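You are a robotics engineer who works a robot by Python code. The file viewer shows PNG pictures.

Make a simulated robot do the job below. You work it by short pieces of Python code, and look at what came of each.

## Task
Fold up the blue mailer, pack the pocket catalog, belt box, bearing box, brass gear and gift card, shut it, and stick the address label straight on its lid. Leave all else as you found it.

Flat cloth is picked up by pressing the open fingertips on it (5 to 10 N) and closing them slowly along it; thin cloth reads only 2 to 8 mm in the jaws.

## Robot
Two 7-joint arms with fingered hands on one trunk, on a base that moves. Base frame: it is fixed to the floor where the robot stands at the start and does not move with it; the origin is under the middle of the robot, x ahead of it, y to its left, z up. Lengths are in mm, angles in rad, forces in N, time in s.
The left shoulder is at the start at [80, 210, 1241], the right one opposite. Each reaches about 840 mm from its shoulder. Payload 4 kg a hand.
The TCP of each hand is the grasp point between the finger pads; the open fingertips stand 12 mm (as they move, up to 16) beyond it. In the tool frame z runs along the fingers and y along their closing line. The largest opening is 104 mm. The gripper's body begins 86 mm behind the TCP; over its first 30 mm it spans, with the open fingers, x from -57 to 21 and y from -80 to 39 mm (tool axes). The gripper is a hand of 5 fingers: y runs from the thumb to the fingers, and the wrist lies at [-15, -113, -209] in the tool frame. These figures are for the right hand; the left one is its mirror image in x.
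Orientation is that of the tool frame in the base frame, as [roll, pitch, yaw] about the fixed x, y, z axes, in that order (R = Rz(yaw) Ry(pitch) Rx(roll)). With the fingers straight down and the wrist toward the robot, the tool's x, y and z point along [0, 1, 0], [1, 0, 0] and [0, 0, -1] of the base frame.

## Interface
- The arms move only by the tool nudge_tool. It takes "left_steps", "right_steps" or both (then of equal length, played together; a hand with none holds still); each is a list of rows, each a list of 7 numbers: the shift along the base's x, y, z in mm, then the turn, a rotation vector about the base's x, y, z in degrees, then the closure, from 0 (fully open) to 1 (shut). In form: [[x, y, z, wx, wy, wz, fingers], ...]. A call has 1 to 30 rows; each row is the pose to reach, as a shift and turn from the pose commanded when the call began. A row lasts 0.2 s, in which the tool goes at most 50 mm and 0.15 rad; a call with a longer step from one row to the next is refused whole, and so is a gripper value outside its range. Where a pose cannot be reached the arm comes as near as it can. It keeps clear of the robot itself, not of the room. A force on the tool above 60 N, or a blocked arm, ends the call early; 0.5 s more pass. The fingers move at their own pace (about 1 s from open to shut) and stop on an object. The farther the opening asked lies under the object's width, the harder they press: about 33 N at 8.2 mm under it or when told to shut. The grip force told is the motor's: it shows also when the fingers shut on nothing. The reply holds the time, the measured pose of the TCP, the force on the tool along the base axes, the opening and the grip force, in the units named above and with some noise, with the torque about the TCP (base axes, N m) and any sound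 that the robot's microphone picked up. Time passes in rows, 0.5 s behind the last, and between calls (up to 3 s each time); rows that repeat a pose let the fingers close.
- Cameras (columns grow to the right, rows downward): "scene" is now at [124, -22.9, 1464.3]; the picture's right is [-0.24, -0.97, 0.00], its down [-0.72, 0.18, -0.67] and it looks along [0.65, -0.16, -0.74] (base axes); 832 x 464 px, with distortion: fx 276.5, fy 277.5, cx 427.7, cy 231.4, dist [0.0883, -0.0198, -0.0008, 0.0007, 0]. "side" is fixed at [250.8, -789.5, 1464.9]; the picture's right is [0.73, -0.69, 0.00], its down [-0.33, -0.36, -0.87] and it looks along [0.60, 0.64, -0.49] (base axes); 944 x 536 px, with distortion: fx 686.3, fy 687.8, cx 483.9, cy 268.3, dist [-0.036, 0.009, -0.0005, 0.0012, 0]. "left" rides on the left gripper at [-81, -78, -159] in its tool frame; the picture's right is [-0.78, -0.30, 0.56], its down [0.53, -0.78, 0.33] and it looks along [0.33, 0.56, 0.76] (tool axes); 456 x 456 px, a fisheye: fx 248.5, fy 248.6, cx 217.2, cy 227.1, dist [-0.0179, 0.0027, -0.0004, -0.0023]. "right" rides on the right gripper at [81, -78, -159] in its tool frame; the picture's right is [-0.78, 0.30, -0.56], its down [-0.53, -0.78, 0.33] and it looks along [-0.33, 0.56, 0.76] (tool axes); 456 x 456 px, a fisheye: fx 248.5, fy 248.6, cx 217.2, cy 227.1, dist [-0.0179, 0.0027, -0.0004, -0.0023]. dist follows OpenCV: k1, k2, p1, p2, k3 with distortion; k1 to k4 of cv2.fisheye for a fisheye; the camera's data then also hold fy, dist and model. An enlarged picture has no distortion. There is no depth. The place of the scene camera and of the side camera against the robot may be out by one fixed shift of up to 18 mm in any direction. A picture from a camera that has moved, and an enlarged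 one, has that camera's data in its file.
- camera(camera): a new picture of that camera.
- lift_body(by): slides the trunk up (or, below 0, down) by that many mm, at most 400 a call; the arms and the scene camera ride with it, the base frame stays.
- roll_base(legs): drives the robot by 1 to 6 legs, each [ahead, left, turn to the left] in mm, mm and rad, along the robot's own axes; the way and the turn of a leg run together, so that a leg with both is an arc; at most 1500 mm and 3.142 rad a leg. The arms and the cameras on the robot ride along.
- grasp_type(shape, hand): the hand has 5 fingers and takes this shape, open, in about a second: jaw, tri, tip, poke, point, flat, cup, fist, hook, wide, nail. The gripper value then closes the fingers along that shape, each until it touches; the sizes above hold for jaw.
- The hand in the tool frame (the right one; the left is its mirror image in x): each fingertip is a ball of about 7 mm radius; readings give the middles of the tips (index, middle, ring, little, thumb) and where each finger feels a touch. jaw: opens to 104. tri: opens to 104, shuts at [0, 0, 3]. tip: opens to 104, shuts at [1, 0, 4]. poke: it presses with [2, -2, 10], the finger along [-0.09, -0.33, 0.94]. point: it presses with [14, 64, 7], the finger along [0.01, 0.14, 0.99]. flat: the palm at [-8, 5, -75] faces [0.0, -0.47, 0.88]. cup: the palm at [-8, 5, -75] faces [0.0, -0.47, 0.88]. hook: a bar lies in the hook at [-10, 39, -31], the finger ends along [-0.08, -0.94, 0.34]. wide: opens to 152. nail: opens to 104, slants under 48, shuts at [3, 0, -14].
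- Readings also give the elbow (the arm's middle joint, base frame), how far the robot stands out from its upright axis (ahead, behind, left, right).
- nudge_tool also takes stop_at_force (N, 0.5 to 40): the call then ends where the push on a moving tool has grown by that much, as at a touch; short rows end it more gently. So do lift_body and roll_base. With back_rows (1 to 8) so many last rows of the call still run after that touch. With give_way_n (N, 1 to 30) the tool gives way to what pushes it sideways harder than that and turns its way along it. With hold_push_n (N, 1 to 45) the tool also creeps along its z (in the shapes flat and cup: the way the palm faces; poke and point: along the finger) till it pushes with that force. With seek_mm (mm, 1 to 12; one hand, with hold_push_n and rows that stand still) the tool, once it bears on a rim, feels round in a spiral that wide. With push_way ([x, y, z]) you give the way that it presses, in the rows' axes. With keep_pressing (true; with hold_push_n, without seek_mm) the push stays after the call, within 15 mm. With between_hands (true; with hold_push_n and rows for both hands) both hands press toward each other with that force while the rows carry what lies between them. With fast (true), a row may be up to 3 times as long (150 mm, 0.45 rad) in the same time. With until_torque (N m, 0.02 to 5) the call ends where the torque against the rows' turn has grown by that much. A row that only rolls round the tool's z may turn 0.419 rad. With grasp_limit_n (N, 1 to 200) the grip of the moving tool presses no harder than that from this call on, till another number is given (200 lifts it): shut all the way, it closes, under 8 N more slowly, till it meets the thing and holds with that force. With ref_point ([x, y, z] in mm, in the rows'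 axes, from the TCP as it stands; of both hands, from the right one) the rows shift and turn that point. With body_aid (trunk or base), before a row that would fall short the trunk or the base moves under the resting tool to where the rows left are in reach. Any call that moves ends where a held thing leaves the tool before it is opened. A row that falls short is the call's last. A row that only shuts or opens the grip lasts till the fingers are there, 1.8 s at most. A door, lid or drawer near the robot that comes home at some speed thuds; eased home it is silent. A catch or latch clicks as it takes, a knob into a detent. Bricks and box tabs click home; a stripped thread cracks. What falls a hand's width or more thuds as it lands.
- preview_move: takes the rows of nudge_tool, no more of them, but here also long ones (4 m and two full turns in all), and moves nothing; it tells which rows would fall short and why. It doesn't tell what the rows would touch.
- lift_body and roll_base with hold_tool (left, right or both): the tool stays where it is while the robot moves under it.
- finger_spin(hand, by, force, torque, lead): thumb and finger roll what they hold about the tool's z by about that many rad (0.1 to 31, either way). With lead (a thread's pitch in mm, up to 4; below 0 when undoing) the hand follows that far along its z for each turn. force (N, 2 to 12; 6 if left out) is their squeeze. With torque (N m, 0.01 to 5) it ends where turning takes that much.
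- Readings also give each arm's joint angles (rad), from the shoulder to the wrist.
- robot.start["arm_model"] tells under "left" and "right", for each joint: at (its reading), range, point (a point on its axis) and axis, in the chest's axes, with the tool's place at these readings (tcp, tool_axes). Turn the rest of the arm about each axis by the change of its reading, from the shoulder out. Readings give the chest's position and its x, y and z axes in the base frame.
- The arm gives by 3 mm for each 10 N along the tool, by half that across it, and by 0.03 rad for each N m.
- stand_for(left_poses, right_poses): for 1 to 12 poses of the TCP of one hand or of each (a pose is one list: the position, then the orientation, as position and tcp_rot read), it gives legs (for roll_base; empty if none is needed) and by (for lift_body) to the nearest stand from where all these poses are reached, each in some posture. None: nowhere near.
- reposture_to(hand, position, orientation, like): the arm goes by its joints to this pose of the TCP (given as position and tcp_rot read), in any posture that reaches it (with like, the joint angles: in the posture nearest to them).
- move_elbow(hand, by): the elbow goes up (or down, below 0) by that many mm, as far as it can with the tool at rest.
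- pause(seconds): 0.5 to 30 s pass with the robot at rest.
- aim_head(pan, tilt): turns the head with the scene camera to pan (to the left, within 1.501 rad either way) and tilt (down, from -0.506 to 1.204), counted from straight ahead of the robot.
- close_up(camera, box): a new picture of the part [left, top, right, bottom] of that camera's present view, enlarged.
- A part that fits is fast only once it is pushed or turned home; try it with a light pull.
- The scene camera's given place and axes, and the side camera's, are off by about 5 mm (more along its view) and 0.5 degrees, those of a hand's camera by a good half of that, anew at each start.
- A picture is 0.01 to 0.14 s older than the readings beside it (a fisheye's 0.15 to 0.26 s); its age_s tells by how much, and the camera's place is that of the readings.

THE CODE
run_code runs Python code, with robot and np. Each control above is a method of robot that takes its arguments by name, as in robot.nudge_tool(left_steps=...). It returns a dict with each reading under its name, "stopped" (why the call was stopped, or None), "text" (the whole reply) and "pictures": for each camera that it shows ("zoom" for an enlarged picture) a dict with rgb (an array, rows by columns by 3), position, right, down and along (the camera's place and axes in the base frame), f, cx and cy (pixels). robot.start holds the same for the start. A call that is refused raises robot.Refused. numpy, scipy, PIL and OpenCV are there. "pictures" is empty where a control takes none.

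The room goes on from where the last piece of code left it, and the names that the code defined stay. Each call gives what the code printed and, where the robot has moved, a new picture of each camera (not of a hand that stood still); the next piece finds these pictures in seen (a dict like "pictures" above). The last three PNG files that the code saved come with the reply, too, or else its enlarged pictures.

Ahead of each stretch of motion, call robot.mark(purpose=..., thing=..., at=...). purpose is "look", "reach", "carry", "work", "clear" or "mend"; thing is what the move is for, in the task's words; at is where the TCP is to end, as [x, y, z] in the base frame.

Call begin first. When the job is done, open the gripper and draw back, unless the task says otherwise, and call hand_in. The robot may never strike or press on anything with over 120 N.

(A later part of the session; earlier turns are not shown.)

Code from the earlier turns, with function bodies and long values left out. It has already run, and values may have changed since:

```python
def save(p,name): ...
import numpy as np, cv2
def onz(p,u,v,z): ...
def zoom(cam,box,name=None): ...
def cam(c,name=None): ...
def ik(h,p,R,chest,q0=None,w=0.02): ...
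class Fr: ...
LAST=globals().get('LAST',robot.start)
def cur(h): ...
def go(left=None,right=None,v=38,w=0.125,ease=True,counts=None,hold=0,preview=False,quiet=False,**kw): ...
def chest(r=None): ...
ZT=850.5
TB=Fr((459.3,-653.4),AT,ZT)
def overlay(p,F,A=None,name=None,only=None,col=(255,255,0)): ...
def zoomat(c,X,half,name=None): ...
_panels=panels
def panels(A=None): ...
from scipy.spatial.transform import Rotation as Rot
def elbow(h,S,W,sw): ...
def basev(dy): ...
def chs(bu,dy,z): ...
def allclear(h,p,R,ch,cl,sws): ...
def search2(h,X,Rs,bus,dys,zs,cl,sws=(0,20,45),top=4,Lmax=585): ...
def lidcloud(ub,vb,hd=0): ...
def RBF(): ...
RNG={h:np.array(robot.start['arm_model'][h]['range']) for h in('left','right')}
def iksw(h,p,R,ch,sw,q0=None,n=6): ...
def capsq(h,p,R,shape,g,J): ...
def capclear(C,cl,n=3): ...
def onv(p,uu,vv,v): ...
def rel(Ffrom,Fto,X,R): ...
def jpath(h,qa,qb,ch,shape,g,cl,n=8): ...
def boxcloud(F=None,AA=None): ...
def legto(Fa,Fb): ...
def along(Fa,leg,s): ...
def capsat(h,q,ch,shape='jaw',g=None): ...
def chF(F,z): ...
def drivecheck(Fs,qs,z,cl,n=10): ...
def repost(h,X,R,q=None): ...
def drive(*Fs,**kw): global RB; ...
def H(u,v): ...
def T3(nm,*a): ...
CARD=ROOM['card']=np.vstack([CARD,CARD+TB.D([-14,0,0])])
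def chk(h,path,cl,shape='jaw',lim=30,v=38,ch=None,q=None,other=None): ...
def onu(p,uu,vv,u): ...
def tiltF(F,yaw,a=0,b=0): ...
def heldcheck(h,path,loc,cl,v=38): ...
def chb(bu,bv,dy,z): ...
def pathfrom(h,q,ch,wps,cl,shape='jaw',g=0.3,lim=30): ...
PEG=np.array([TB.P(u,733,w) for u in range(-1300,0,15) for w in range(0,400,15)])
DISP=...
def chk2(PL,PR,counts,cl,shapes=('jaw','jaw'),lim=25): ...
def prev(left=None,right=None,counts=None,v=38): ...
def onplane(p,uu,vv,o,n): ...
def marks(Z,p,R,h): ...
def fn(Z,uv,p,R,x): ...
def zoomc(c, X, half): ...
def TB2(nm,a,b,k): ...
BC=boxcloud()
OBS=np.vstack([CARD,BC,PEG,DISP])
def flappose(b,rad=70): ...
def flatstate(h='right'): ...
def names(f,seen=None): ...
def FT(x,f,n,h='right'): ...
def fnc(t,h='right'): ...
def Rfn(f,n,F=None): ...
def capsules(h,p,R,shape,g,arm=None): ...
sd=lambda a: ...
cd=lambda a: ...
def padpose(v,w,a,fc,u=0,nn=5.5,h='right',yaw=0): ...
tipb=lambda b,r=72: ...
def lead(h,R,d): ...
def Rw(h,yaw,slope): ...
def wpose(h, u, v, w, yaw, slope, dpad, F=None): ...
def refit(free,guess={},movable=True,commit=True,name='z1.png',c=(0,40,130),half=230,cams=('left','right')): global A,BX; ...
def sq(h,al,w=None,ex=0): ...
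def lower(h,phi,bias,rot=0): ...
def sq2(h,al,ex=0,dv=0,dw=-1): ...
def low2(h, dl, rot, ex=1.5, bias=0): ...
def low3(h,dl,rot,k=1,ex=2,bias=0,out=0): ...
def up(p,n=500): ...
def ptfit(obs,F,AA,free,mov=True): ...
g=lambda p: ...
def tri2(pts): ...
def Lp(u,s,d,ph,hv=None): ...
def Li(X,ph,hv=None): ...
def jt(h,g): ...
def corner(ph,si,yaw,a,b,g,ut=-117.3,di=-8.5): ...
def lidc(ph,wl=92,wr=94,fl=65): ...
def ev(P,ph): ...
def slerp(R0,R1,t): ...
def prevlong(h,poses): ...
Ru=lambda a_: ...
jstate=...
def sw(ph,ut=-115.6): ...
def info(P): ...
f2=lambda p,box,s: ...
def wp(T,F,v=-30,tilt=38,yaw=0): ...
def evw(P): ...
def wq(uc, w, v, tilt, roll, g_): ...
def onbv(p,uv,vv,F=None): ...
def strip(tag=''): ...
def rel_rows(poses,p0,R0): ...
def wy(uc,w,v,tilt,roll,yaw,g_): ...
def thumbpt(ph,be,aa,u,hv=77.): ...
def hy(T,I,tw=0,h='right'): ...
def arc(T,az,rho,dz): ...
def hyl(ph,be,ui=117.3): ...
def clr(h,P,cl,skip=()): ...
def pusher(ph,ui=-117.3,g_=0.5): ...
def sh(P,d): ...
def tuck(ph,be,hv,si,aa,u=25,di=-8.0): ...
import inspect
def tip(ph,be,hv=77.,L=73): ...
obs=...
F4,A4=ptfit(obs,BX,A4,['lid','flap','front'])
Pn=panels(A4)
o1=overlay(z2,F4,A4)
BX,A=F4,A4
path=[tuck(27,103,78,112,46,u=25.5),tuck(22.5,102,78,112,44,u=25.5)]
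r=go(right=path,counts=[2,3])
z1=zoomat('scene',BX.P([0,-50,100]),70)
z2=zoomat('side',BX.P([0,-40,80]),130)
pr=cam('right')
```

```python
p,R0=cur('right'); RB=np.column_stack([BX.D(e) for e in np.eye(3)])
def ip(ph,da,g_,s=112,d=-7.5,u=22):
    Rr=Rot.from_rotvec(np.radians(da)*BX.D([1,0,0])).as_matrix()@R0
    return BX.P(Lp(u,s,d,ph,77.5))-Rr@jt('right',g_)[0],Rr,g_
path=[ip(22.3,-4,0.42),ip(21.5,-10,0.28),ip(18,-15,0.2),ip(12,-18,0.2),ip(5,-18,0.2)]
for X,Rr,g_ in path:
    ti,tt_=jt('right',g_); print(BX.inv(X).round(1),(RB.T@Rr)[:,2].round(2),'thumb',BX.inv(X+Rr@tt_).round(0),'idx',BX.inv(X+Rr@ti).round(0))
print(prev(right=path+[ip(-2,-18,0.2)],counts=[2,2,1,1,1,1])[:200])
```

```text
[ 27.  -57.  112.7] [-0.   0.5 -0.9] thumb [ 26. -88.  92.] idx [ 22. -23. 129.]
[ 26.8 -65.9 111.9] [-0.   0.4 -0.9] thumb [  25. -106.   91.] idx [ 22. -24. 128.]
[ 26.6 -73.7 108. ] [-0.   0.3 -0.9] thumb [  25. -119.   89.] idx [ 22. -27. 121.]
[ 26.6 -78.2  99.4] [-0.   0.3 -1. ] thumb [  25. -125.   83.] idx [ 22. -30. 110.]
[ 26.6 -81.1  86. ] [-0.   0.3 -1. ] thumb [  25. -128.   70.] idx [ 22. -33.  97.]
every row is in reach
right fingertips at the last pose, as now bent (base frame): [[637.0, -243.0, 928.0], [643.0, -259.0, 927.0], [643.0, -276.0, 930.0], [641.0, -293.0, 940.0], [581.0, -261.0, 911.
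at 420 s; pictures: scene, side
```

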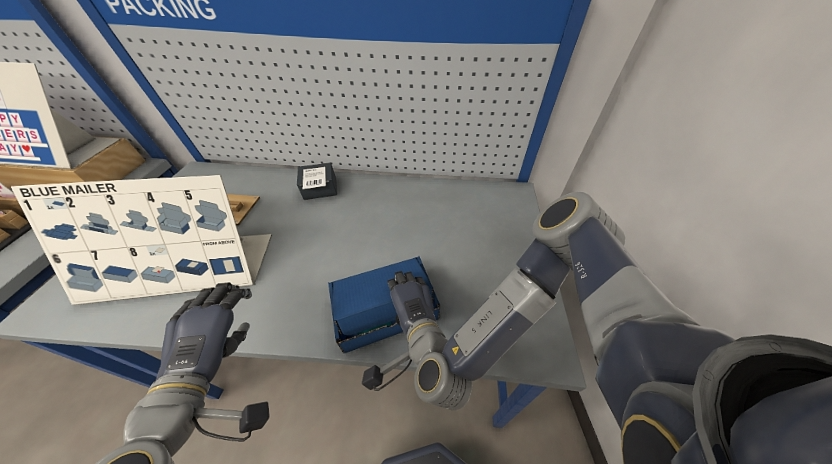

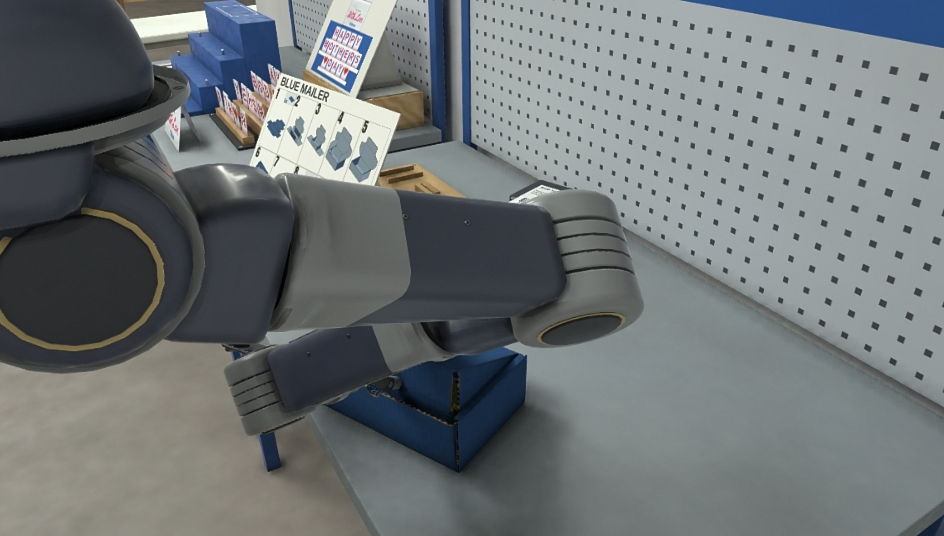

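```python
robot.mark(purpose='work',thing='blue mailer lid',at=[float(x) for x in ip(0,-18,0.2)[0]])
r=go(right=path,counts=[2,2,2,2,2])
jstate('right'); print(r['stopped'],LAST['right_wrist_force'])
if r['stopped'] is None and np.linalg.norm(LAST['right_wrist_force'])<10:
    r=go(right=[ip(-3.5,-18,0.2)],counts=[5],stop_at_force=6)
    jstate('right'); print(r['text'][:400])
z1=zoomat('scene',BX.P([0,-20,80]),80)
z2=zoomat('side',BX.P([0,-20,60]),130)
save(z1,'a.png');save(z2,'b.png')
```

```text
t 422.3 stopped: None
  left tcp [-245.3  -26.   215.1] F [0.2 0.3 0.2] T [0.01, -0.02, 0.01] gap 42.3 grip 0.2 q [1.74, 1.15, -2.46, 2.2, 2.07, 0.74, -1.33]
  right tcp [ 27.2 -81.3  87.2] F [0.1 1.9 3. ] T [0.15, -0.05, 0.04] gap 84.7 grip 0.0 q [0.39, 1.22, -2.34, 1.94, -0.06, -1.41, 2.14]
   | right_touch: [-, [-16.2, 52.1, 12.5], -, -, -]
   | right joints allow a turn about the tool's z of: [1.396, -6.109]
right tips [[23.1, -33.5, 96.1], [40.2, -30.7, 97.4], [56.1, -34.8, 100.3], [70.8, -42.3, 112.3], [25.2, -128.0, 69.3]]
  touch [None, [44.4, -28.1, 89.5], None, None, None]
None [1.9, 0.4, 3.0]
t 424.1 stopped: stopped in row 6 (right hand): the force on the tool changed by as much as was asked; the commanded pose now lies on the row's line, as far along as the tool got
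  left tcp [-245.2  -26.2  215.2] F [ 0.1  0.5 -0.4] T [-0.04, -0.0, 0.02] gap 42.3 grip 0.0 q [1.74, 1.15, -2.46, 2.2, 2.07, 0.74, -1.33]
  right tcp [ 26.3 -81.7  75.8] F [ 0.1 -0.9  2.7] T [0.16, -0.07, 0.0] gap 81.1 grip 0.1 q [0.39, 1.19, -2.35, 1.91, -0.08, -1.4, 2.15]
   | right_touch: [-, [-15.1, 48.8, 12.0], -, -, -]
   | right joints allow a turn about the tool's z of: [1.571, -6.109]
   | stopped in row 6 (right hand): the force on the tool changed by as much as was asked; the commanded pose now lies on the row's line, as far along as the tool got
right tips [[21.8, -34.0, 86.6], [39.4, -35.3, 84.6], [55.4, -35.4, 88.9], [70.1, -43.0, 100.8], [24.0, -128.4, 57.9]]
  touch [None, [42.6, -31.8, 77.6], None, None, None]
t: 424.1
left_position: [600.0, 22.6, 1065.7]
left_tcp_rot: [2.359, -0.098, 1.591]
left_wrist_force: [0.5, 0.0, -0.4]
left_ft_torque: [-0.01, 0.04, 0.02]
left_finger_gap: 42.3
left_grip_force: 0.0
left_shape: jaw
left_fingertips: [[-5.6, 28.1, 4.1], [11.3, 27.3, 4.6], [27.6, 29.3, 1.7], [43.4, 29.9, -11.6], [-0.2, -29.3, 3.1]]
left_joint angles: [1.745, 1.15, -2.456, 2.201, 2.07, 0.745, -1.326]
le
at 424 s; pictures: scene, right, side, a.png, b.png
```

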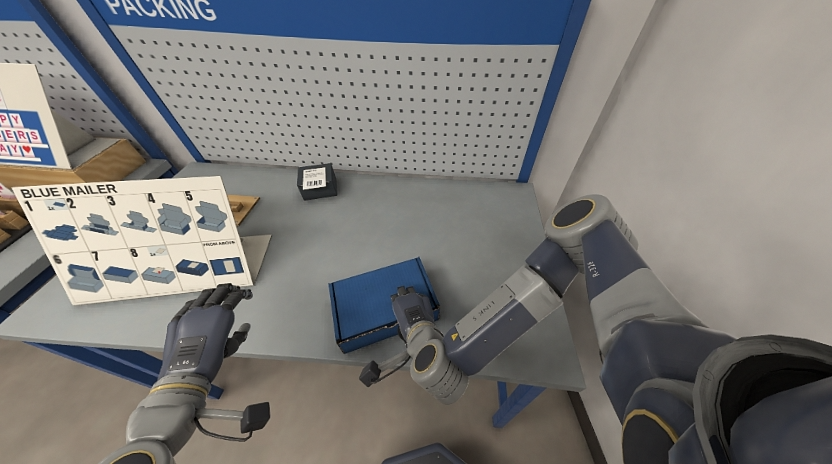

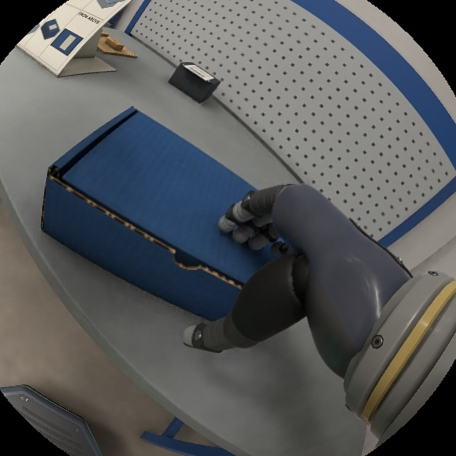

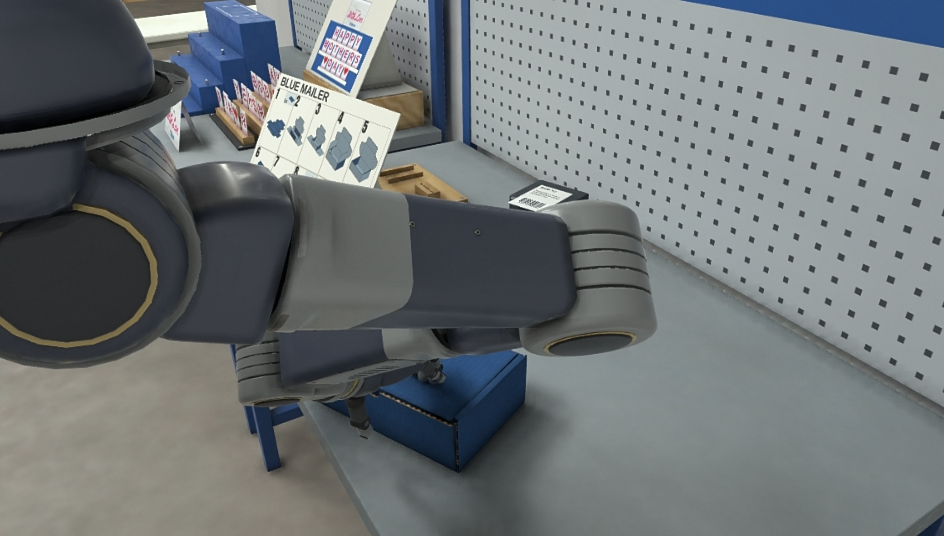

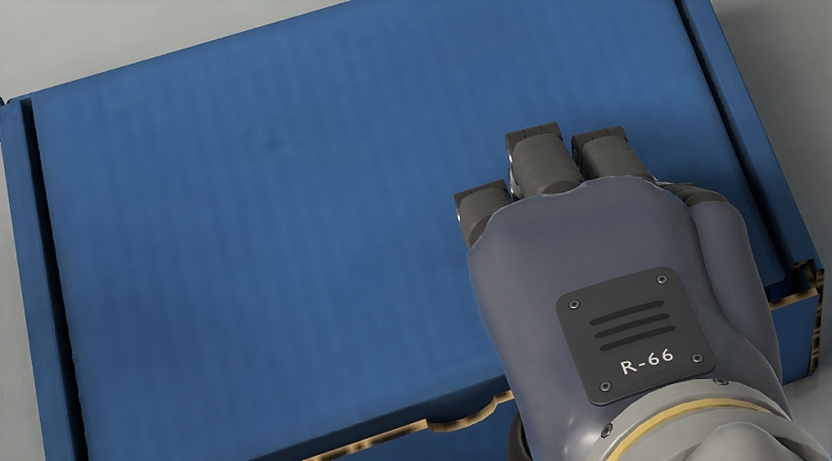

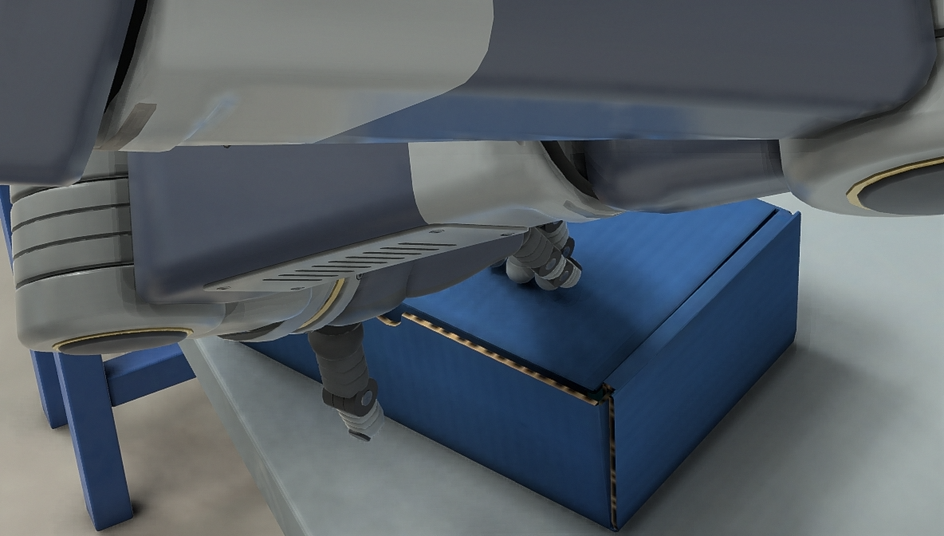

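```python
print([l for l in r['text'].split('\n') if 'sound' in l or 'click' in l or 'hear' in l])
Lc=TB.P([-815,573,70])
zs=zoomat('scene',Lc,32); zd=zoomat('side',Lc,60)
zc=zoom('scene',[130,225,250,300])
save(zs,'a.png');save(zd,'b.png');save(zc,'c.png')
for h in ('left','right'):
    print(h,[ (j['range']) for j in robot.start['arm_model'][h]['joints']] if 'joints' in robot.start['arm_model'][h] else robot.start['arm_model'][h])
```

```text
[]
left {'at': [-0.33947, 0.52744, 0.01658, 2.11691, -0.22218, -2.01236, 0.16162], 'range': [[-1.8675, 1.8675], [-1.15192, 2.16421], [-2.56563, 2.56563], [0.03491, 2.56563], [-2.86234, 2.86234], [-2.00713, 2.00713], [-3.00197, 3.00197]], 'point': [[77.1, 210.7, 70.2], [77.2, 210.6, 0.2], [120.1, 195.5, -77.5], [203.8, 165.6, -268.8], [230.6, 157.4, -174.8], [322.9, 127.8, 4.7], [365.2, 127.8, -51.1]], 'axis': [[-0.0023, 0.0005, 1.0], [-0.333, -0.9429, -0.0003], [-0.4766, 0.1681, 0.8629], [-0.3195, -0.9476, 0.0081], [-0.4524, 0.145, -0.8799], [-0.1281, -0.987, -0.0968], [-0.6046, 0.0003, 0.7966]], 'slides': [False, False, False, False, False, False, False], 'tcp': [437.1, 112.8, -204.2], 'tool_axes': [[-0.0001, 1.0, -0.0005], [1.0, 0.0001, 0.0034], [0.0034, -0.0005, -1.0]]}
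right {'at': [0.18745, 0.45221, 0.26215, 1.94726, 0.16074, -1.7935, -0.3749], 'range': [[-1.8675, 1.8675], [-1.15192, 2.16421], [-2.56563, 2.56563], [0.03491, 2.56563], [-2.86234, 2.86234], [-2.00713, 2.00713], [-3.00197, 3.00197]], 'point': [[77.1, -209.3, 70.4], [77.2, -209.4, 0.4], [116.0, -216.7, -80.5], [190.5, -225.6, -277.6], [233.2, -255.3, -194.5], [353.4, -328.1, -46.7], [395.7, -328.2, -102.4]], 'axis': [[0.0023, -0.0005, -1.0], [-0.1863, -0.9825, 0.0001], [0.4313, -0.0819, -0.8985], [-0.4087, -0.9055, -0.1137], [0.5894, -0.357, 0.7246], [-0.292, -0.9305, -0.221], [0.6044, -0.0004, -0.7966]], 'slides': [False, False, False, False, False, False, False], 'tcp': [467.6, -313.2, -255.5], 'tool_axes': [[0.0002, 1.0, -0.0004], [1.0, -0.0002, 0.0033], [0.0033, -0.0004, -1.0]]}
at 424 s; pictures: a.png, b.png, c.png
```

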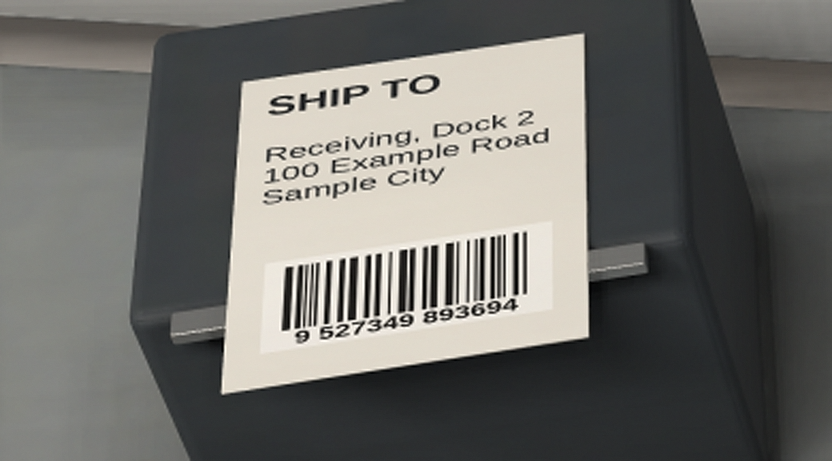

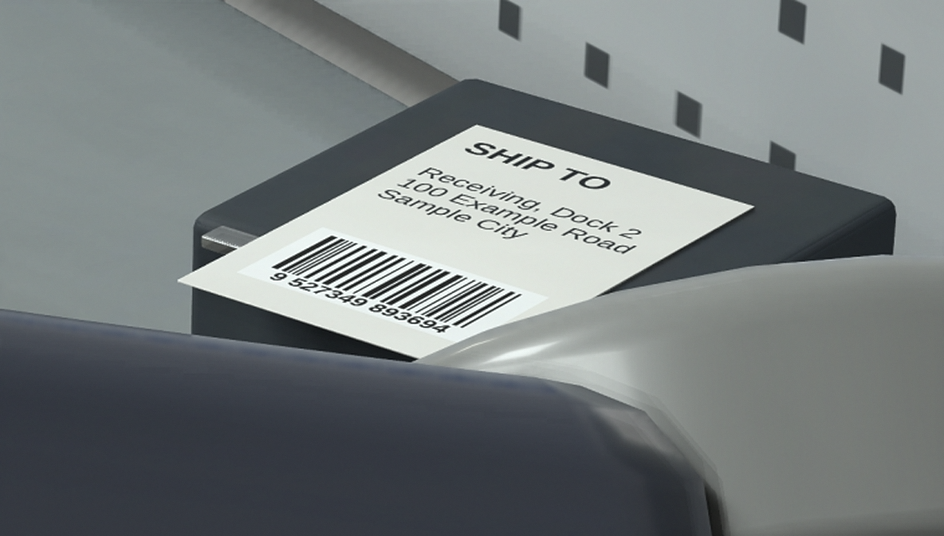

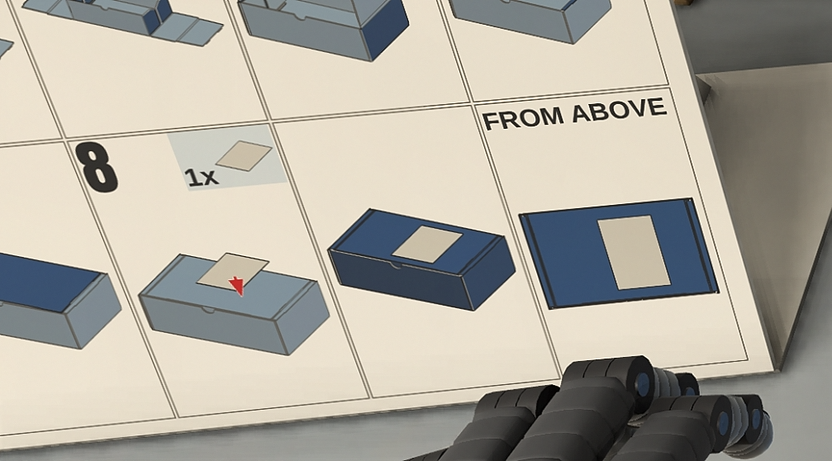

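```python
zc=zoom('scene',[203,250,253,280])
zc2=zoom('scene',[170,250,220,280])
save(zc,'a.png');save(zc2,'b.png')
```

```text
at 424 s; pictures: a.png, b.png
```

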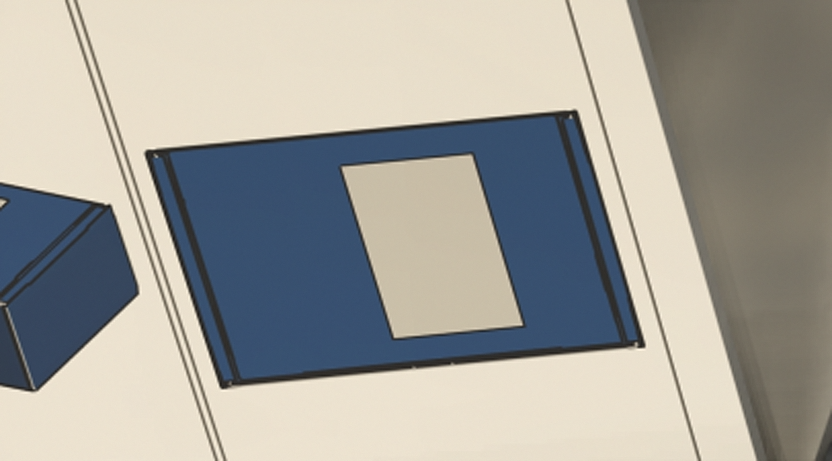

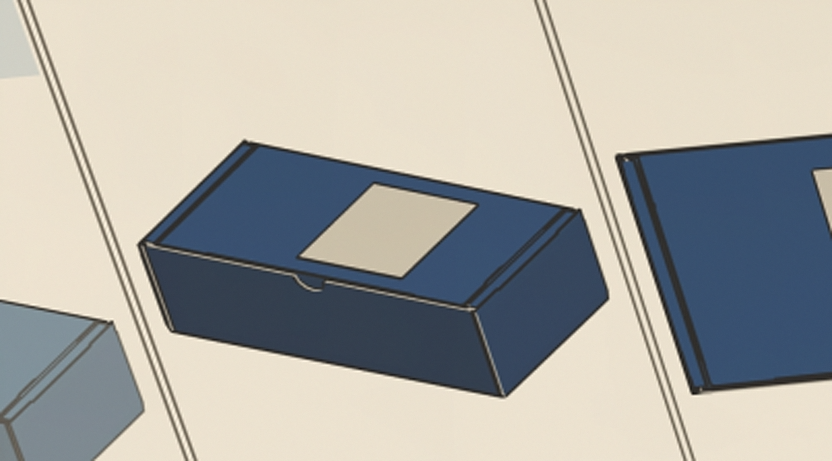

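```python
import cv2
H=cv2.getPerspectiveTransform(np.float32([[146,151],[577,110],[644,347],[222,388]]),np.float32([[-122,79],[122,79],[122,-79],[-122,-79]]))
print(cv2.perspectiveTransform(np.float32([[[341,166],[473,153],[524,326],[393,339],[433,366]]]),H).round(1))
# label corners by scene+side
for nm,a,b in [('FL',(221,394),(178,280)),('BL',(243,82),(477,125)),('BR',(584,34),(755,206)),('barL',(171,344),(202,248))]:
    X=tri2([(zs,a),(zd,b)]); X=X[0] if isinstance(X,tuple) else X
    print(nm,TB.inv(X).round(1))
for nm,a in [('FL',(221,394)),('FR',(589,337)),('BR',(584,34)),('BL',(243,82)),('barL',(171,336)),('barR',(648,265)),('dispFL',(131,322)),('dispFR',(690,238)),('dispBL',(160,37))]:
    print(nm,TB.inv(onz(zs,*a,ZT+77)).round(1))
```

```text
[[[-17.4  57.6]
  [ 57.6  57.9]
  [ 57.8 -57.5]
  [-17.8 -57.7]
  [  0.  -78. ]]]
FL [-830.9  505.5   77.1]
BL [-867.   612.    78.2]
BR [-795.3  636.8   78.4]
barL [-851.5  525.7   72.7]
FL [-831.2  506.2   77. ]
FR [-759.3  531.5   77. ]
BR [-796.6  639.6   77. ]
BL [-868.5  614.8   77. ]
barL [-849.4  524.2   77. ]
barR [-754.5  556.9   77. ]
dispFL [-859.9  528.1   77. ]
dispFR [-748.3  567.    77. ]
dispBL [-894.2  630.1   77. ]
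at 424 s; pictures: none, as the robot has not moved
```

```python
HOM=H
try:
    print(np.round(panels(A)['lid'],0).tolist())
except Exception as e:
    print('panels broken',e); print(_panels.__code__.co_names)
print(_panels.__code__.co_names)
LF=Fr(TB.P([-813.9,573.0,0])[:2],TB.a+np.radians(19.1),ZT)
print(TB.inv(LF.P([0,-41,77])), TB.inv(BX.P([0,0,0])), np.degrees(BX.a-TB.a))
print(LAST['chest position'],LAST['trunk travel left (down, up)'],TB.inv(RBF().P(0,0,0)),np.degrees(RBF().a-TB.a))
print({k:v.shape for k,v in dict(CARD=CARD,BC=BC,PEG=PEG,DISP=DISP,OBS=OBS).items()})
print(TB.inv(DISP).min(0),TB.inv(DISP).max(0)) if True else 0
```

```text
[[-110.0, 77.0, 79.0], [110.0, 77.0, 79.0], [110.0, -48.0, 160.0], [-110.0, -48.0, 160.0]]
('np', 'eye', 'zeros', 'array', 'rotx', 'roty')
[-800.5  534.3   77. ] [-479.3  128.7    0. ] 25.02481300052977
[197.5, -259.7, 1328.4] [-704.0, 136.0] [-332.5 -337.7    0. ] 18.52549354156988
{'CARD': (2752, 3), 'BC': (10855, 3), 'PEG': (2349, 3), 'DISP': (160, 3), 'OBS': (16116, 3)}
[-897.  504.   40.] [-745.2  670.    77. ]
at 424 s; pictures: none, as the robot has not moved
```

```python
A={**A,'lid':90,'flap':88,'front':88}
R0b=RBF(); 
def basef(ah,lf=0,dth=0): return Fr(R0b.P(-lf*0+0,0,0)[:2]+np.array([np.cos(R0b.a),np.sin(R0b.a)])*ah+np.array([-np.sin(R0b.a),np.cos(R0b.a)])*lf,R0b.a+np.radians(dth),ZT)
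print(TB.inv(basef(200).P(0,0,0)), R0b.a, LAST['robot x, y, heading'])
CL=np.vstack([CARD,BC,PEG,boxcloud()])
def tryit(h,X,R,ch,cl,g_=0.8,sws=range(-20,130,20),q0=None):
    out=[]
    for s in sws:
        q,e,J=iksw(h,X,R,ch,np.radians(s),q0=q0,n=2)
        if q is None or e>15: continue
        lo,hi=RNG[h].T; m=np.minimum(q-lo,hi-q).min()
        c=capclear(capsq(h,X,R,'jaw',g_,J),cl,1)[0]
        out.append((s,round(m,2),c,np.round(q,2).tolist(),TB.inv(J[3]).round().tolist()))
    return out
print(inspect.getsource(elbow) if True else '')
```

```text
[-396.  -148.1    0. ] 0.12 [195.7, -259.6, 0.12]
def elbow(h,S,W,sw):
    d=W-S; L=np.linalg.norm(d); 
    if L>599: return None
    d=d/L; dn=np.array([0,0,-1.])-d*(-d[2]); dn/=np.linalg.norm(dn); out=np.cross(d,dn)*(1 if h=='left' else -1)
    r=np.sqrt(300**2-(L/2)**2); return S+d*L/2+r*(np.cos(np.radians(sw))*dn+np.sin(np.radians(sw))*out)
at 424 s; pictures: none, as the robot has not moved
```

```python
def tryit(h,X,R,ch,cl,g_=0.8,sws=(20,50,80,110),q0=None):
    out=[]
    for s in sws:
        q,e,J=iksw(h,X,R,ch,s,q0=q0,n=1)
        if q is None or e>15: continue
        lo,hi=RNG[h].T; m=np.minimum(q-lo,hi-q).min()
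        c=capclear(capsq(h,X,R,'jaw',g_,J),cl,1)[0]
        out.append((s,round(float(m),2),c,np.round(q,2).tolist(),TB.inv(J[3]).round().tolist()))
    return out
qL=np.array(LAST['left_joint angles'])
Xp=LF.P([0,-41,78]); Rp=tiltF(LF,0,60,0)
for ah,z in [(230,1327),(300,1327),(200,1230),(280,1230),(150,1150),(250,1150)]:
    print('ahead',ah,'z',z)
    for o in tryit('left',Xp,Rp,chF(basef(ah),z),CL,q0=qL): print('   ',o)
```

```text
ahead 230 z 1327
    (20, 0.3, (-20, 'forearm'), [0.02, 0.68, -0.41, 0.33, 0.53, 0.72, -0.19], [-695.0, 46.0, 232.0])
    (50, 0.3, (-2, 'forearm'), [0.12, 0.73, -1.01, 0.33, 1.12, 0.78, -0.28], [-727.0, 53.0, 247.0])
    (80, 0.3, (9, 'forearm'), [0.15, 0.82, -1.55, 0.33, 1.65, 0.86, -0.3], [-747.0, 70.0, 271.0])
    (110, 0.3, (14, 'forearm'), [0.13, 0.9, -2.05, 0.33, 2.15, 0.95, -0.27], [-750.0, 94.0, 298.0])
ahead 300 z 1327
    (20, 0.78, (-6, 'forearm'), [0.28, 0.38, -0.67, 0.82, 0.7, 0.61, -0.4], [-717.0, 25.0, 193.0])
    (50, 0.78, (27, 'forearm'), [0.52, 0.56, -1.36, 0.82, 1.31, 0.78, -0.57], [-781.0, 40.0, 220.0])
    (80, 0.73, (50, 'forearm'), [0.51, 0.76, -1.84, 0.82, 1.8, 0.99, -0.58], [-821.0, 79.0, 264.0])
    (110, 0.32, (57, 'forearm'), [0.39, 0.95, -2.24, 0.82, 2.23, 1.17, -0.48], [-827.0, 131.0, 312.0])
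ahead 200 z 1230
    (20, 0.67, (0, 'forearm'), [0.12, 0.68, -0.48, 0.7, 0.82, 0.41, -0.51], [-703.0, 10.0, 135.0])
    (50, 0.67, (17, 'forearm'), [0.31, 0.8, -1.11, 0.7, 1.45, 0.57, -0.67], [-758.0, 16.0, 166.0])
    (80, 0.67, (32, 'forearm'), [0.35, 0.98, -1.63, 0.7, 1.92, 0.75, -0.63], [-792.0, 39.0, 214.0])
    (110, 0.47, (36, 'forearm'), [0.29, 1.15, -2.1, 0.7, 2.33, 0.9, -0.51], [-795.0, 73.0, 267.0])
ahead 280 z 1230
    (20, 1.1, (19, 'forearm'), [0.39, 0.41, -0.74, 1.14, 1.15, 0.36, -0.87], [-725.0, 4.0, 99.0])
    (50, 1.1, (43, 'forearm'), [0.66, 0.66, -1.41, 1.14, 1.67, 0.64, -0.97], [-807.0, 18.0, 141.0])
    (80, 0.73, (44, 'forearm'), [0.63, 0.94, -1.84, 1.14, 2.04, 0.91, -0.85], [-857.0, 58.0, 207.0])
    (110, 0.35, (42, 'forearm'), [0.49, 1.19, -2.22, 1.14, 2.38, 1.14, -0.66], [-863.0, 114.0, 280.0])
ahead 150 z 1150
    (20, 0.61, (9, 'forearm'), [0.08, 0.87, -0.42, 0.64, 1.02, 0.28, -0.7], [-697.0, 7.0, 93.0])
    (50, 0.61, (21, 'forearm'), [0.23, 0.98, -1.01, 0.64, 1.62, 0.44, -0.81], [-747.0, 7.0, 124.0])
    (80, 0.61, (25, 'forearm'), [0.29, 1.14, -1.54, 0.64, 2.05, 0.6, -0.73], [-776.0, 20.0, 174.0])
    (110, 0.45, (25, 'forearm'), [0.25, 1.3, -2.03, 0.64, 2.42, 0.73, -0.56], [-777.0, 44.0, 228.0])
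ahead 250 z 1150
    (20, 1.05, (37, 'forearm'), [0.32, 0.53, -0.63, 1.23, 1.81, 0.28, -1.53], [-729.0, 8.0, 34.0])
    (50, 0.85, (54, 'forearm'), [0.6, 0.78, -1.29, 1.23, 2.02, 0.57, -1.29], [-813.0, 14.0, 84.0])
    (80, 0.61, (39, 'forearm'), [0.63, 1.08, -1.73, 1.24, 2.25, 0.83, -1.04], [-864.0, 44.0, 163.0])
    (110, 0.34, (40, 'forearm'), [0.51, 1.37, -2.13, 1.24, 2.52, 1.04, -0.77], [-867.0, 90.0, 250.0])
at 424 s; pictures: none, as the robot has not moved
```

```python
CL2=np.vstack([CARD,BC,PEG])
Xl=BX.P([20,-41,81+25]); Rl=tiltF(BX,0,58,0)
Xr=BX.P([20,48,90]); 
qR=np.array(LAST['right_joint angles'])
for ah,lf in [(0,0),(-100,0),(-100,-100),(-50,-100)]:
    print('ahead',ah,'left',lf)
    ch=chF(basef(ah,lf),1327)
    for o in tryit('left',Xl,Rl,ch,CL2,q0=qL): print('   L',o)
    for o in tryit('right',Xr,tiltF(BX,60,0,0),ch,CL2,q0=qR): print('   R',o)
```

```text
ahead 0 left 0
   L (20, 0.57, (4, 'thumb'), [0.13, 0.22, -1.48, 1.27, 1.67, 1.43, -1.28], [-601.0, -285.0, 183.0])
   L (50, 0.28, (4, 'thumb'), [0.05, 0.52, -1.84, 1.27, 2.09, 1.73, -1.19], [-631.0, -196.0, 220.0])
   L (80, 0.06, (4, 'thumb'), [-0.14, 0.81, -2.11, 1.27, 2.58, 1.95, -0.97], [-613.0, -116.0, 277.0])
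   L (110, 0.0, (4, 'thumb'), [-0.26, 0.95, -2.26, 1.27, 2.86, 2.01, -0.8], [-587.0, -84.0, 312.0])
   R (20, 0.71, (-12, 'palm'), [0.15, 0.64, -0.56, 1.19, 0.79, -1.29, -0.81], [-176.0, -34.0, 227.0])
   R (50, 0.95, (-12, 'palm'), [0.43, 0.87, -1.19, 1.19, 1.15, -1.05, -0.63], [-117.0, 21.0, 278.0])
   R (80, 0.91, (-12, 'palm'), [0.48, 1.16, -1.66, 1.19, 1.54, -0.77, -0.55], [-97.0, 69.0, 358.0])
   R (110, 0.5, (-12, 'palm'), [0.39, 1.44, -2.07, 1.19, -1.07, 0.48, 2.47], [-121.0, 97.0, 447.0])
ahead -100 left 0
   L (20, 0.84, (4, 'thumb'), [-0.26, 0.32, -0.85, 1.05, 1.59, 1.17, -1.21], [-545.0, -346.0, 188.0])
   L (50, 0.59, (4, 'thumb'), [-0.02, 0.56, -1.51, 1.05, 2.03, 1.42, -1.15], [-590.0, -281.0, 223.0])
   L (80, 0.38, (4, 'thumb'), [-0.08, 0.82, -1.92, 1.05, 2.48, 1.62, -0.98], [-596.0, -214.0, 278.0])
   L (110, 0.0, (4, 'thumb'), [-0.21, 1.01, -2.21, 1.05, 2.86, 1.72, -0.79], [-569.0, -171.0, 328.0])
   R (20, 0.51, (-12, 'palm'), [-0.03, 0.99, -0.4, 0.55, -2.26, 1.15, 2.08], [-203.0, -65.0, 298.0])
   R (50, 0.51, (-12, 'palm'), [0.09, 1.08, -0.96, 0.55, -1.78, 1.02, 2.15], [-169.0, -38.0, 327.0])
   R (80, 0.51, (-12, 'palm'), [0.15, 1.21, -1.49, 0.55, -1.28, 0.88, 2.14], [-156.0, -15.0, 371.0])
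   R (110, 0.51, (-12, 'palm'), [0.12, 1.35, -1.99, 0.55, -0.7, 0.77, 2.03], [-167.0, -2.0, 420.0])
ahead -100 left -100
   L (20, 0.98, (4, 'thumb'), [0.73, 0.21, -1.58, 1.29, 1.48, 0.97, -1.17], [-494.0, -381.0, 183.0])
   L (50, 0.69, (4, 'thumb'), [0.59, 0.52, -1.88, 1.29, 1.89, 1.28, -1.13], [-563.0, -316.0, 220.0])
   L (80, 0.44, (4, 'thumb'), [0.38, 0.81, -2.13, 1.29, 2.29, 1.55, -0.97], [-587.0, -236.0, 277.0])
   L (110, 0.13, (4, 'thumb'), [0.13, 1.05, -2.4, 1.29, 2.73, 1.74, -0.72], [-558.0, -161.0, 340.0])
   R (20, 0.24, (-12, 'palm'), [-0.27, 1.13, -0.36, 0.27, -2.26, 0.98, 2.14], [-173.0, -39.0, 334.0])
   R (50, 0.24, (-12, 'palm'), [-0.21, 1.18, -0.9, 0.27, -1.77, 0.92, 2.17], [-156.0, -20.0, 351.0])
   R (80, 0.24, (-12, 'palm'), [-0.18, 1.24, -1.43, 0.27, -1.25, 0.85, 2.17], [-150.0, -5.0, 378.0])
   R (110, 0.24, (-12, 'palm'), [-0.19, 1.31, -1.95, 0.27, -0.69, 0.79, 2.11], [-158.0, 1.0, 407.0])
ahead -50 left -100
   L (20, 0.39, (4, 'thumb'), [1.2, 0.23, -2.17, 1.41, 1.51, 1.09, -1.19], [-526.0, -361.0, 187.0])
   L (50, 0.46, (4, 'thumb'), [0.71, 0.52, -2.11, 1.41, 1.9, 1.43, -1.15], [-591.0, -281.0, 222.0])
   L (80, 0.29, (4, 'thumb'), [0.39, 0.8, -2.26, 1.41, 2.31, 1.72, -0.98], [-604.0, -189.0, 278.0])
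   L (110, 0.08, (4, 'thumb'), [0.09, 1.04, -2.48, 1.41, 2.78, 1.91, -0.69], [-563.0, -109.0, 339.0])
   R (20, 0.72, (-12, 'palm'), [-0.19, 0.89, -0.43, 0.75, 0.77, -1.11, -0.79], [-148.0, -18.0, 274.0])
   R (50, 0.72, (-12, 'palm'), [-0.01, 1.01, -1.02, 0.75, 1.19, -0.95, -0.66], [-113.0, 25.0, 310.0])
   R (80, 0.72, (-12, 'palm'), [0.05, 1.19, -1.53, 0.75, 1.66, -0.76, -0.63], [-104.0, 58.0, 367.0])
   R (110, 0.56, (-12, 'palm'), [0.01, 1.38, -2.01, 0.75, 2.23, -0.58, -0.74], [-122.0, 72.0, 429.0])
at 424 s; pictures: none, as the robot has not moved
```

```python
print(TB.inv(BC).min(0).round(),TB.inv(BC).max(0).round(),TB.inv(OBS).min(0).round(),TB.inv(OBS).max(0).round())
CLb=boxcloud(); CL=np.vstack([CARD,PEG,CLb])
hd=np.array([np.cos(R0b.a),np.sin(R0b.a),0])
p,R=cur('right')
PR=[(p+[0,0,25],R,0.2),(BX.P([90,-75,160]),tiltF(BX,15,10,0),0.5),(BX.P([150,-50,190]),tiltF(BX,35,5,0),0.85)]
pl_,Rl0=cur('left')
XL=LF.P([0,-190,185])-300*hd
PL=[(pl_*0.85+XL*0.15,slerp(Rl0,Rp,0.15),0.6),(pl_*0.4+XL*0.6,slerp(Rl0,Rp,0.6),0.65),(XL,Rp,0.7)]
print(TB.inv(XL).round(),TB.inv(pl_).round())
print(chk2(PL,PR,[2,4,3],CL))
```

```text
[-684.   21.    2.] [-342.  278.  300.] [-1308.    21.     0.] [-10. 733. 390.]
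[-656.  109.  185.] [-690.    1.  215.]
right 0 [-421.   66.   82.] (5, 'middletip') 0 0
right 1 [-421.   66.   95.] (18, 'middletip') 0 0
rows 10 between (88, 'camera', 'camera') {'left': (88, 'thumb'), 'right': (5, 'middletip')} {'left': ([1.3, 0.73, -2.26, 1.74, 1.79, 1.01, -1.13], [-766.0, -356.0, 263.0]), 'right': ([1.2, 1.09, -1.62, 1.96, 1.05, -0.99, 0.02], [59.0, -41.0, 341.0])}
(88, 5)
at 424 s; pictures: none, as the robot has not moved
```

```python
ps=cam('scene')
for uv in [(568,400),(590,455)]: print('wall',TB.inv(onz(ps,*uv,0)).round())
PR=[(p+[0,0,25],R,0.2),(BX.P([60,-50,150]),tiltF(BX,18,10,0),0.5),(BX.P([105,20,180]),tiltF(BX,48,3,0),0.9)]
print(chk2(PL,PR,[2,4,4],CL))
print(prev(left=PL,right=PR,counts=[2,4,4])[:300])
qs={'left':ik('left',XL,Rp,chest(),qL)[0],'right':ik('right',PR[-1][0],PR[-1][1],chest(),qR)[0]}
print(qs)
drivecheck([R0b,basef(300)],qs,1327,CL,n=5)
```

```text
wall [ 299.  168. -850.]
wall [ 334.  -24. -850.]
right 0 [-421.   66.   82.] (5, 'middletip') 0 0
right 1 [-421.   66.   93.] (16, 'middletip') 0 0
rows 12 between (84, 'camera', 'camera') {'left': (88, 'thumb'), 'right': (5, 'middletip')} {'left': ([1.3, 0.73, -2.26, 1.74, 1.79, 1.01, -1.13], [-765.0, -356.0, 263.0]), 'right': ([0.83, 1.05, -1.4, 1.6, 1.2, -1.07, -0.3], [-17.0, 21.0, 327.0])}
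(84, 5)
every row is in reach
left fingertips at the last pose, as now bent (base frame): [[715.0, -36.0, 1058.0], [713.0, -19.0, 1058.0], [709.0, -3.0, 1060.0], [696.0, 11.0, 1068.0], [685.0, -34.0, 1009.0]]
right fingertips at the last pose, as now bent (base frame): [[744.0, -263.0, 1026.0], [759.0, -271
{'left': array([ 1.3,  0.7, -2.3,  1.7,  1.8,  1. , -1.1]), 'right': array([ 0.8,  1.4, -1.8,  1.6,  1.5, -0.7, -0.2])}
[-352. -281.] 19 {'left': (83, 'thumb'), 'right': (90, 'thumbtip')} body 116
[-371. -224.] 19 {'left': (77, 'wrist'), 'right': (95, 'thumbtip')} body 59
[-390. -167.] 19 {'left': (73, 'wrist'), 'right': (126, 'thumbtip')} body 3
[-409. -110.] 19 {'left': (70, 'wrist'), 'right': (171, 'thumbtip')} body -54
[-428.  -53.] 19 {'left': (72, 'wrist'), 'right': (197, 'little')} body -111
at 424 s; pictures: scene, side
```

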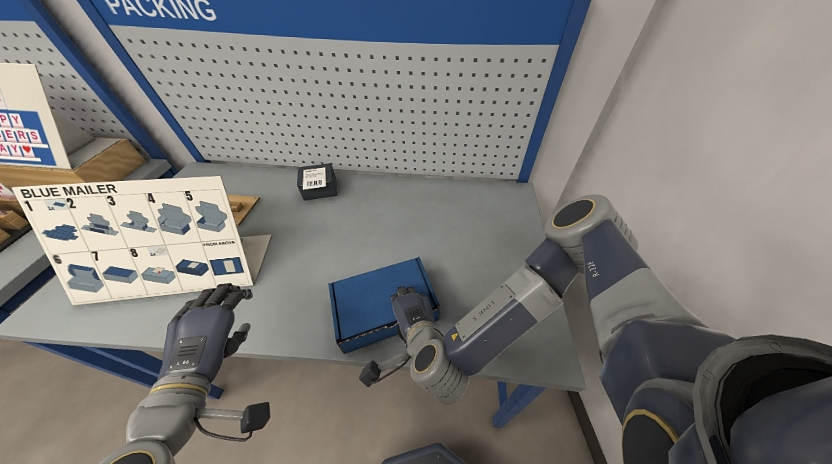

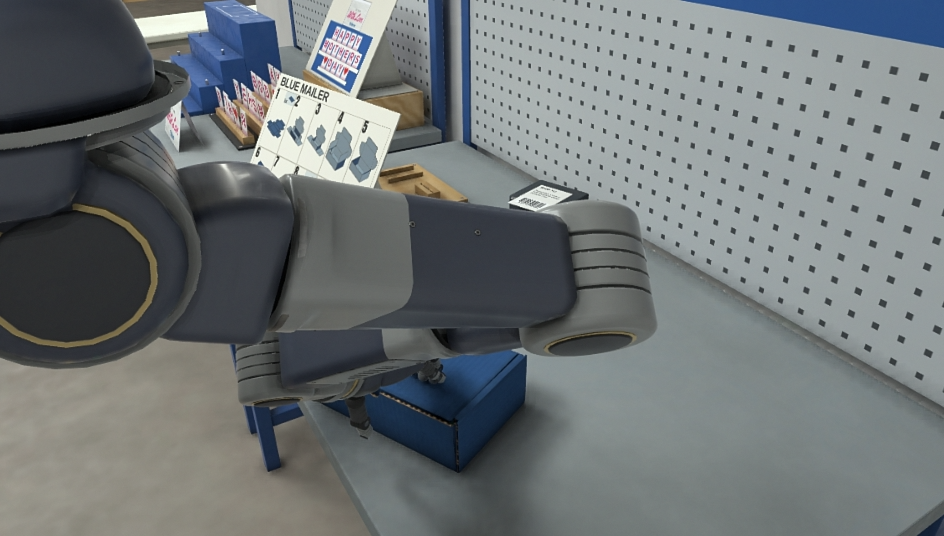

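```python
robot.mark(purpose='clear',thing='blue mailer lid',at=[float(x) for x in PR[-1][0]])
r=go(left=PL,right=PR,counts=[2,4,4])
z1=zoomat('scene',BX.P([0,0,70]),80)
z2=zoomat('side',BX.P([0,0,50]),130)
save(z1,'a.png');save(z2,'b.png')
```

```text
t 429.0 stopped: None
  left tcp [-169.8   54.9  184.5] F [ 0.  -0.8  0.4] T [-0.02, 0.03, 0.05] gap 31.8 grip 0.1 q [1.39, 0.69, -2.28, 1.74, 1.73, 0.96, -1.13]
  right tcp [105.4  21.1 178. ] F [-0.9 -0.7  0.4] T [0.04, 0.01, -0.01] gap 10.9 grip 0.1 q [0.76, 1.6, -1.94, 1.61, 1.66, -0.53, -0.18]
   | left joints allow a turn about the tool's z of: [1.745, -2.618]
   | right joints allow a turn about the tool's z of: [0.0, -2.618]
at 429 s; pictures: scene, right, left, side, a.png, b.png
```

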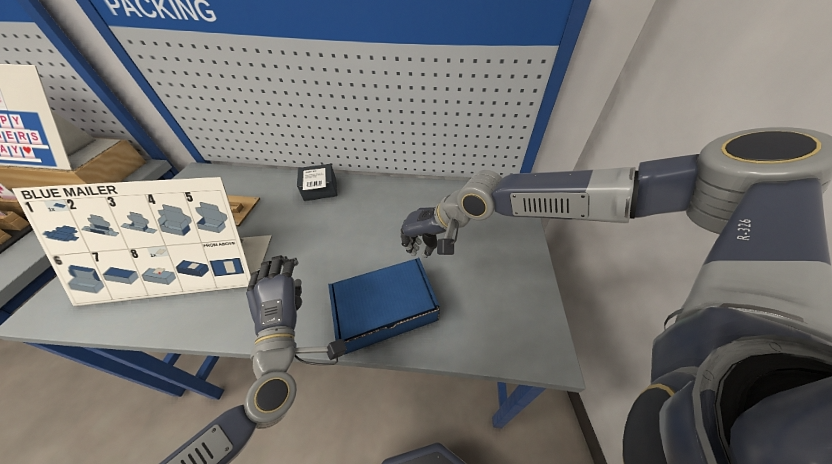

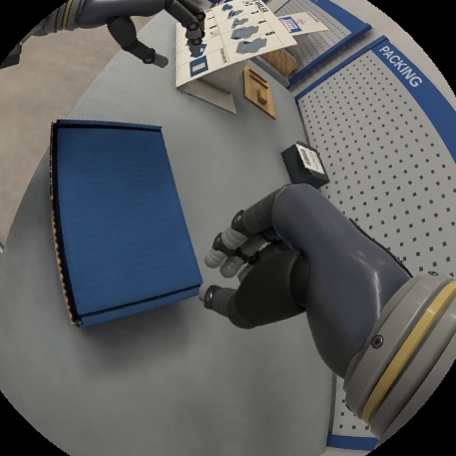

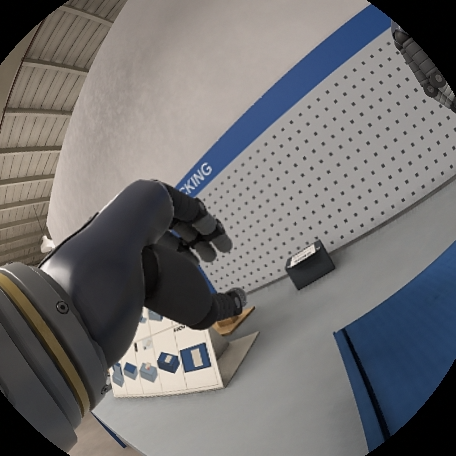

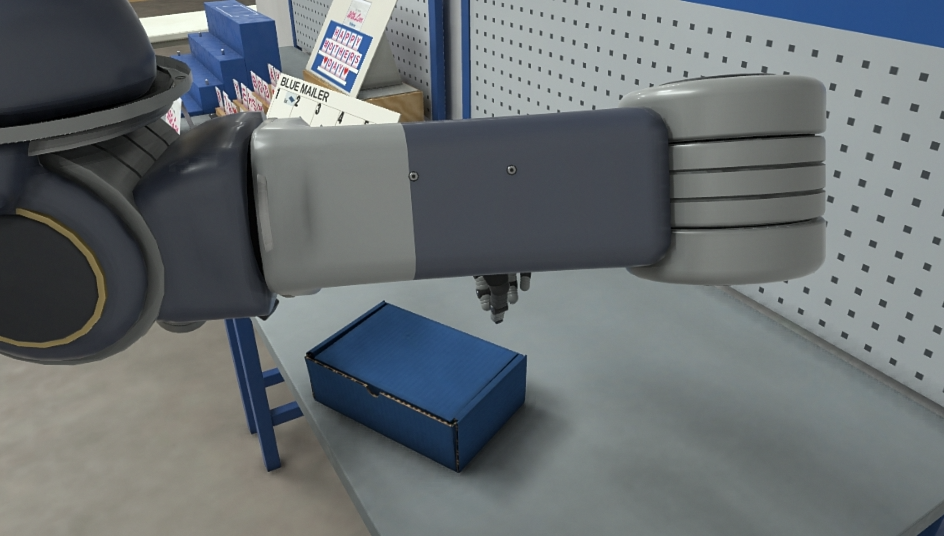

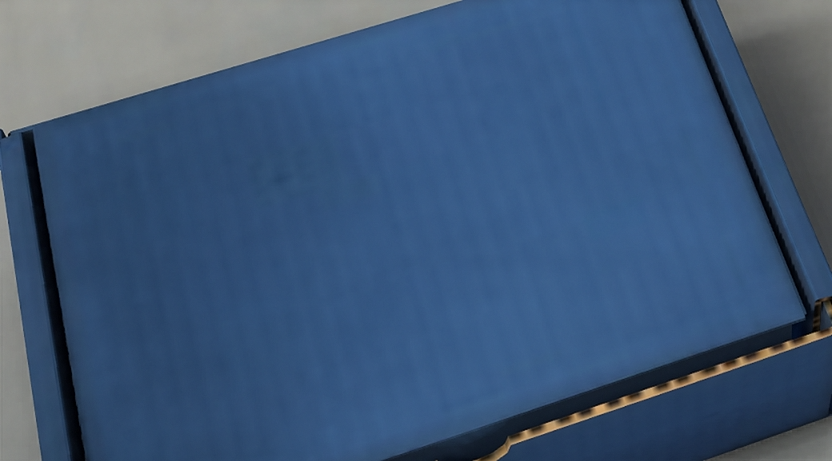

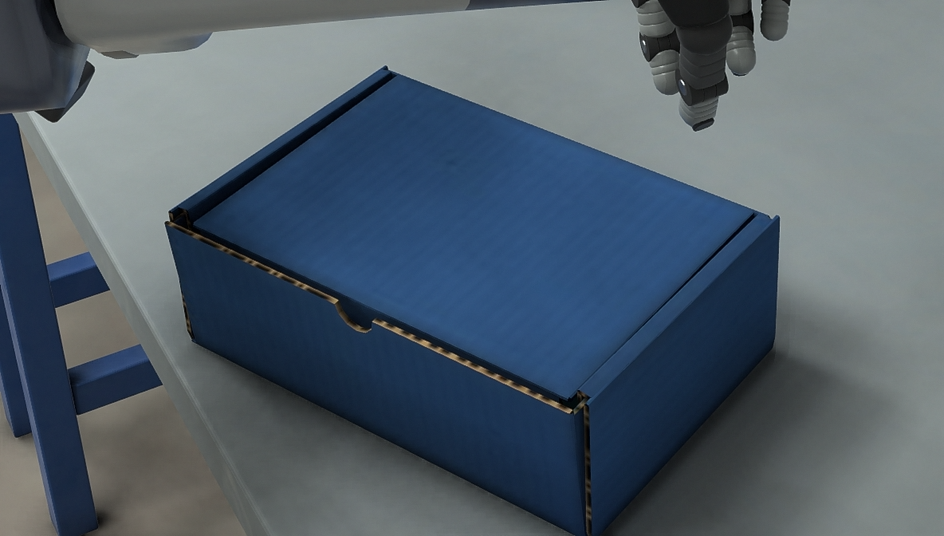

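```python
z1=zoomat('scene',BX.P([0,0,70]),110)
z3=zoom('right',[30,100,230,340])
z4=zoomat('side',BX.P([115,-70,60]),35)
save(z1,'a.png');save(z3,'b.png');save(z4,'c.png')
```

```text
at 429 s; pictures: a.png, b.png, c.png
```

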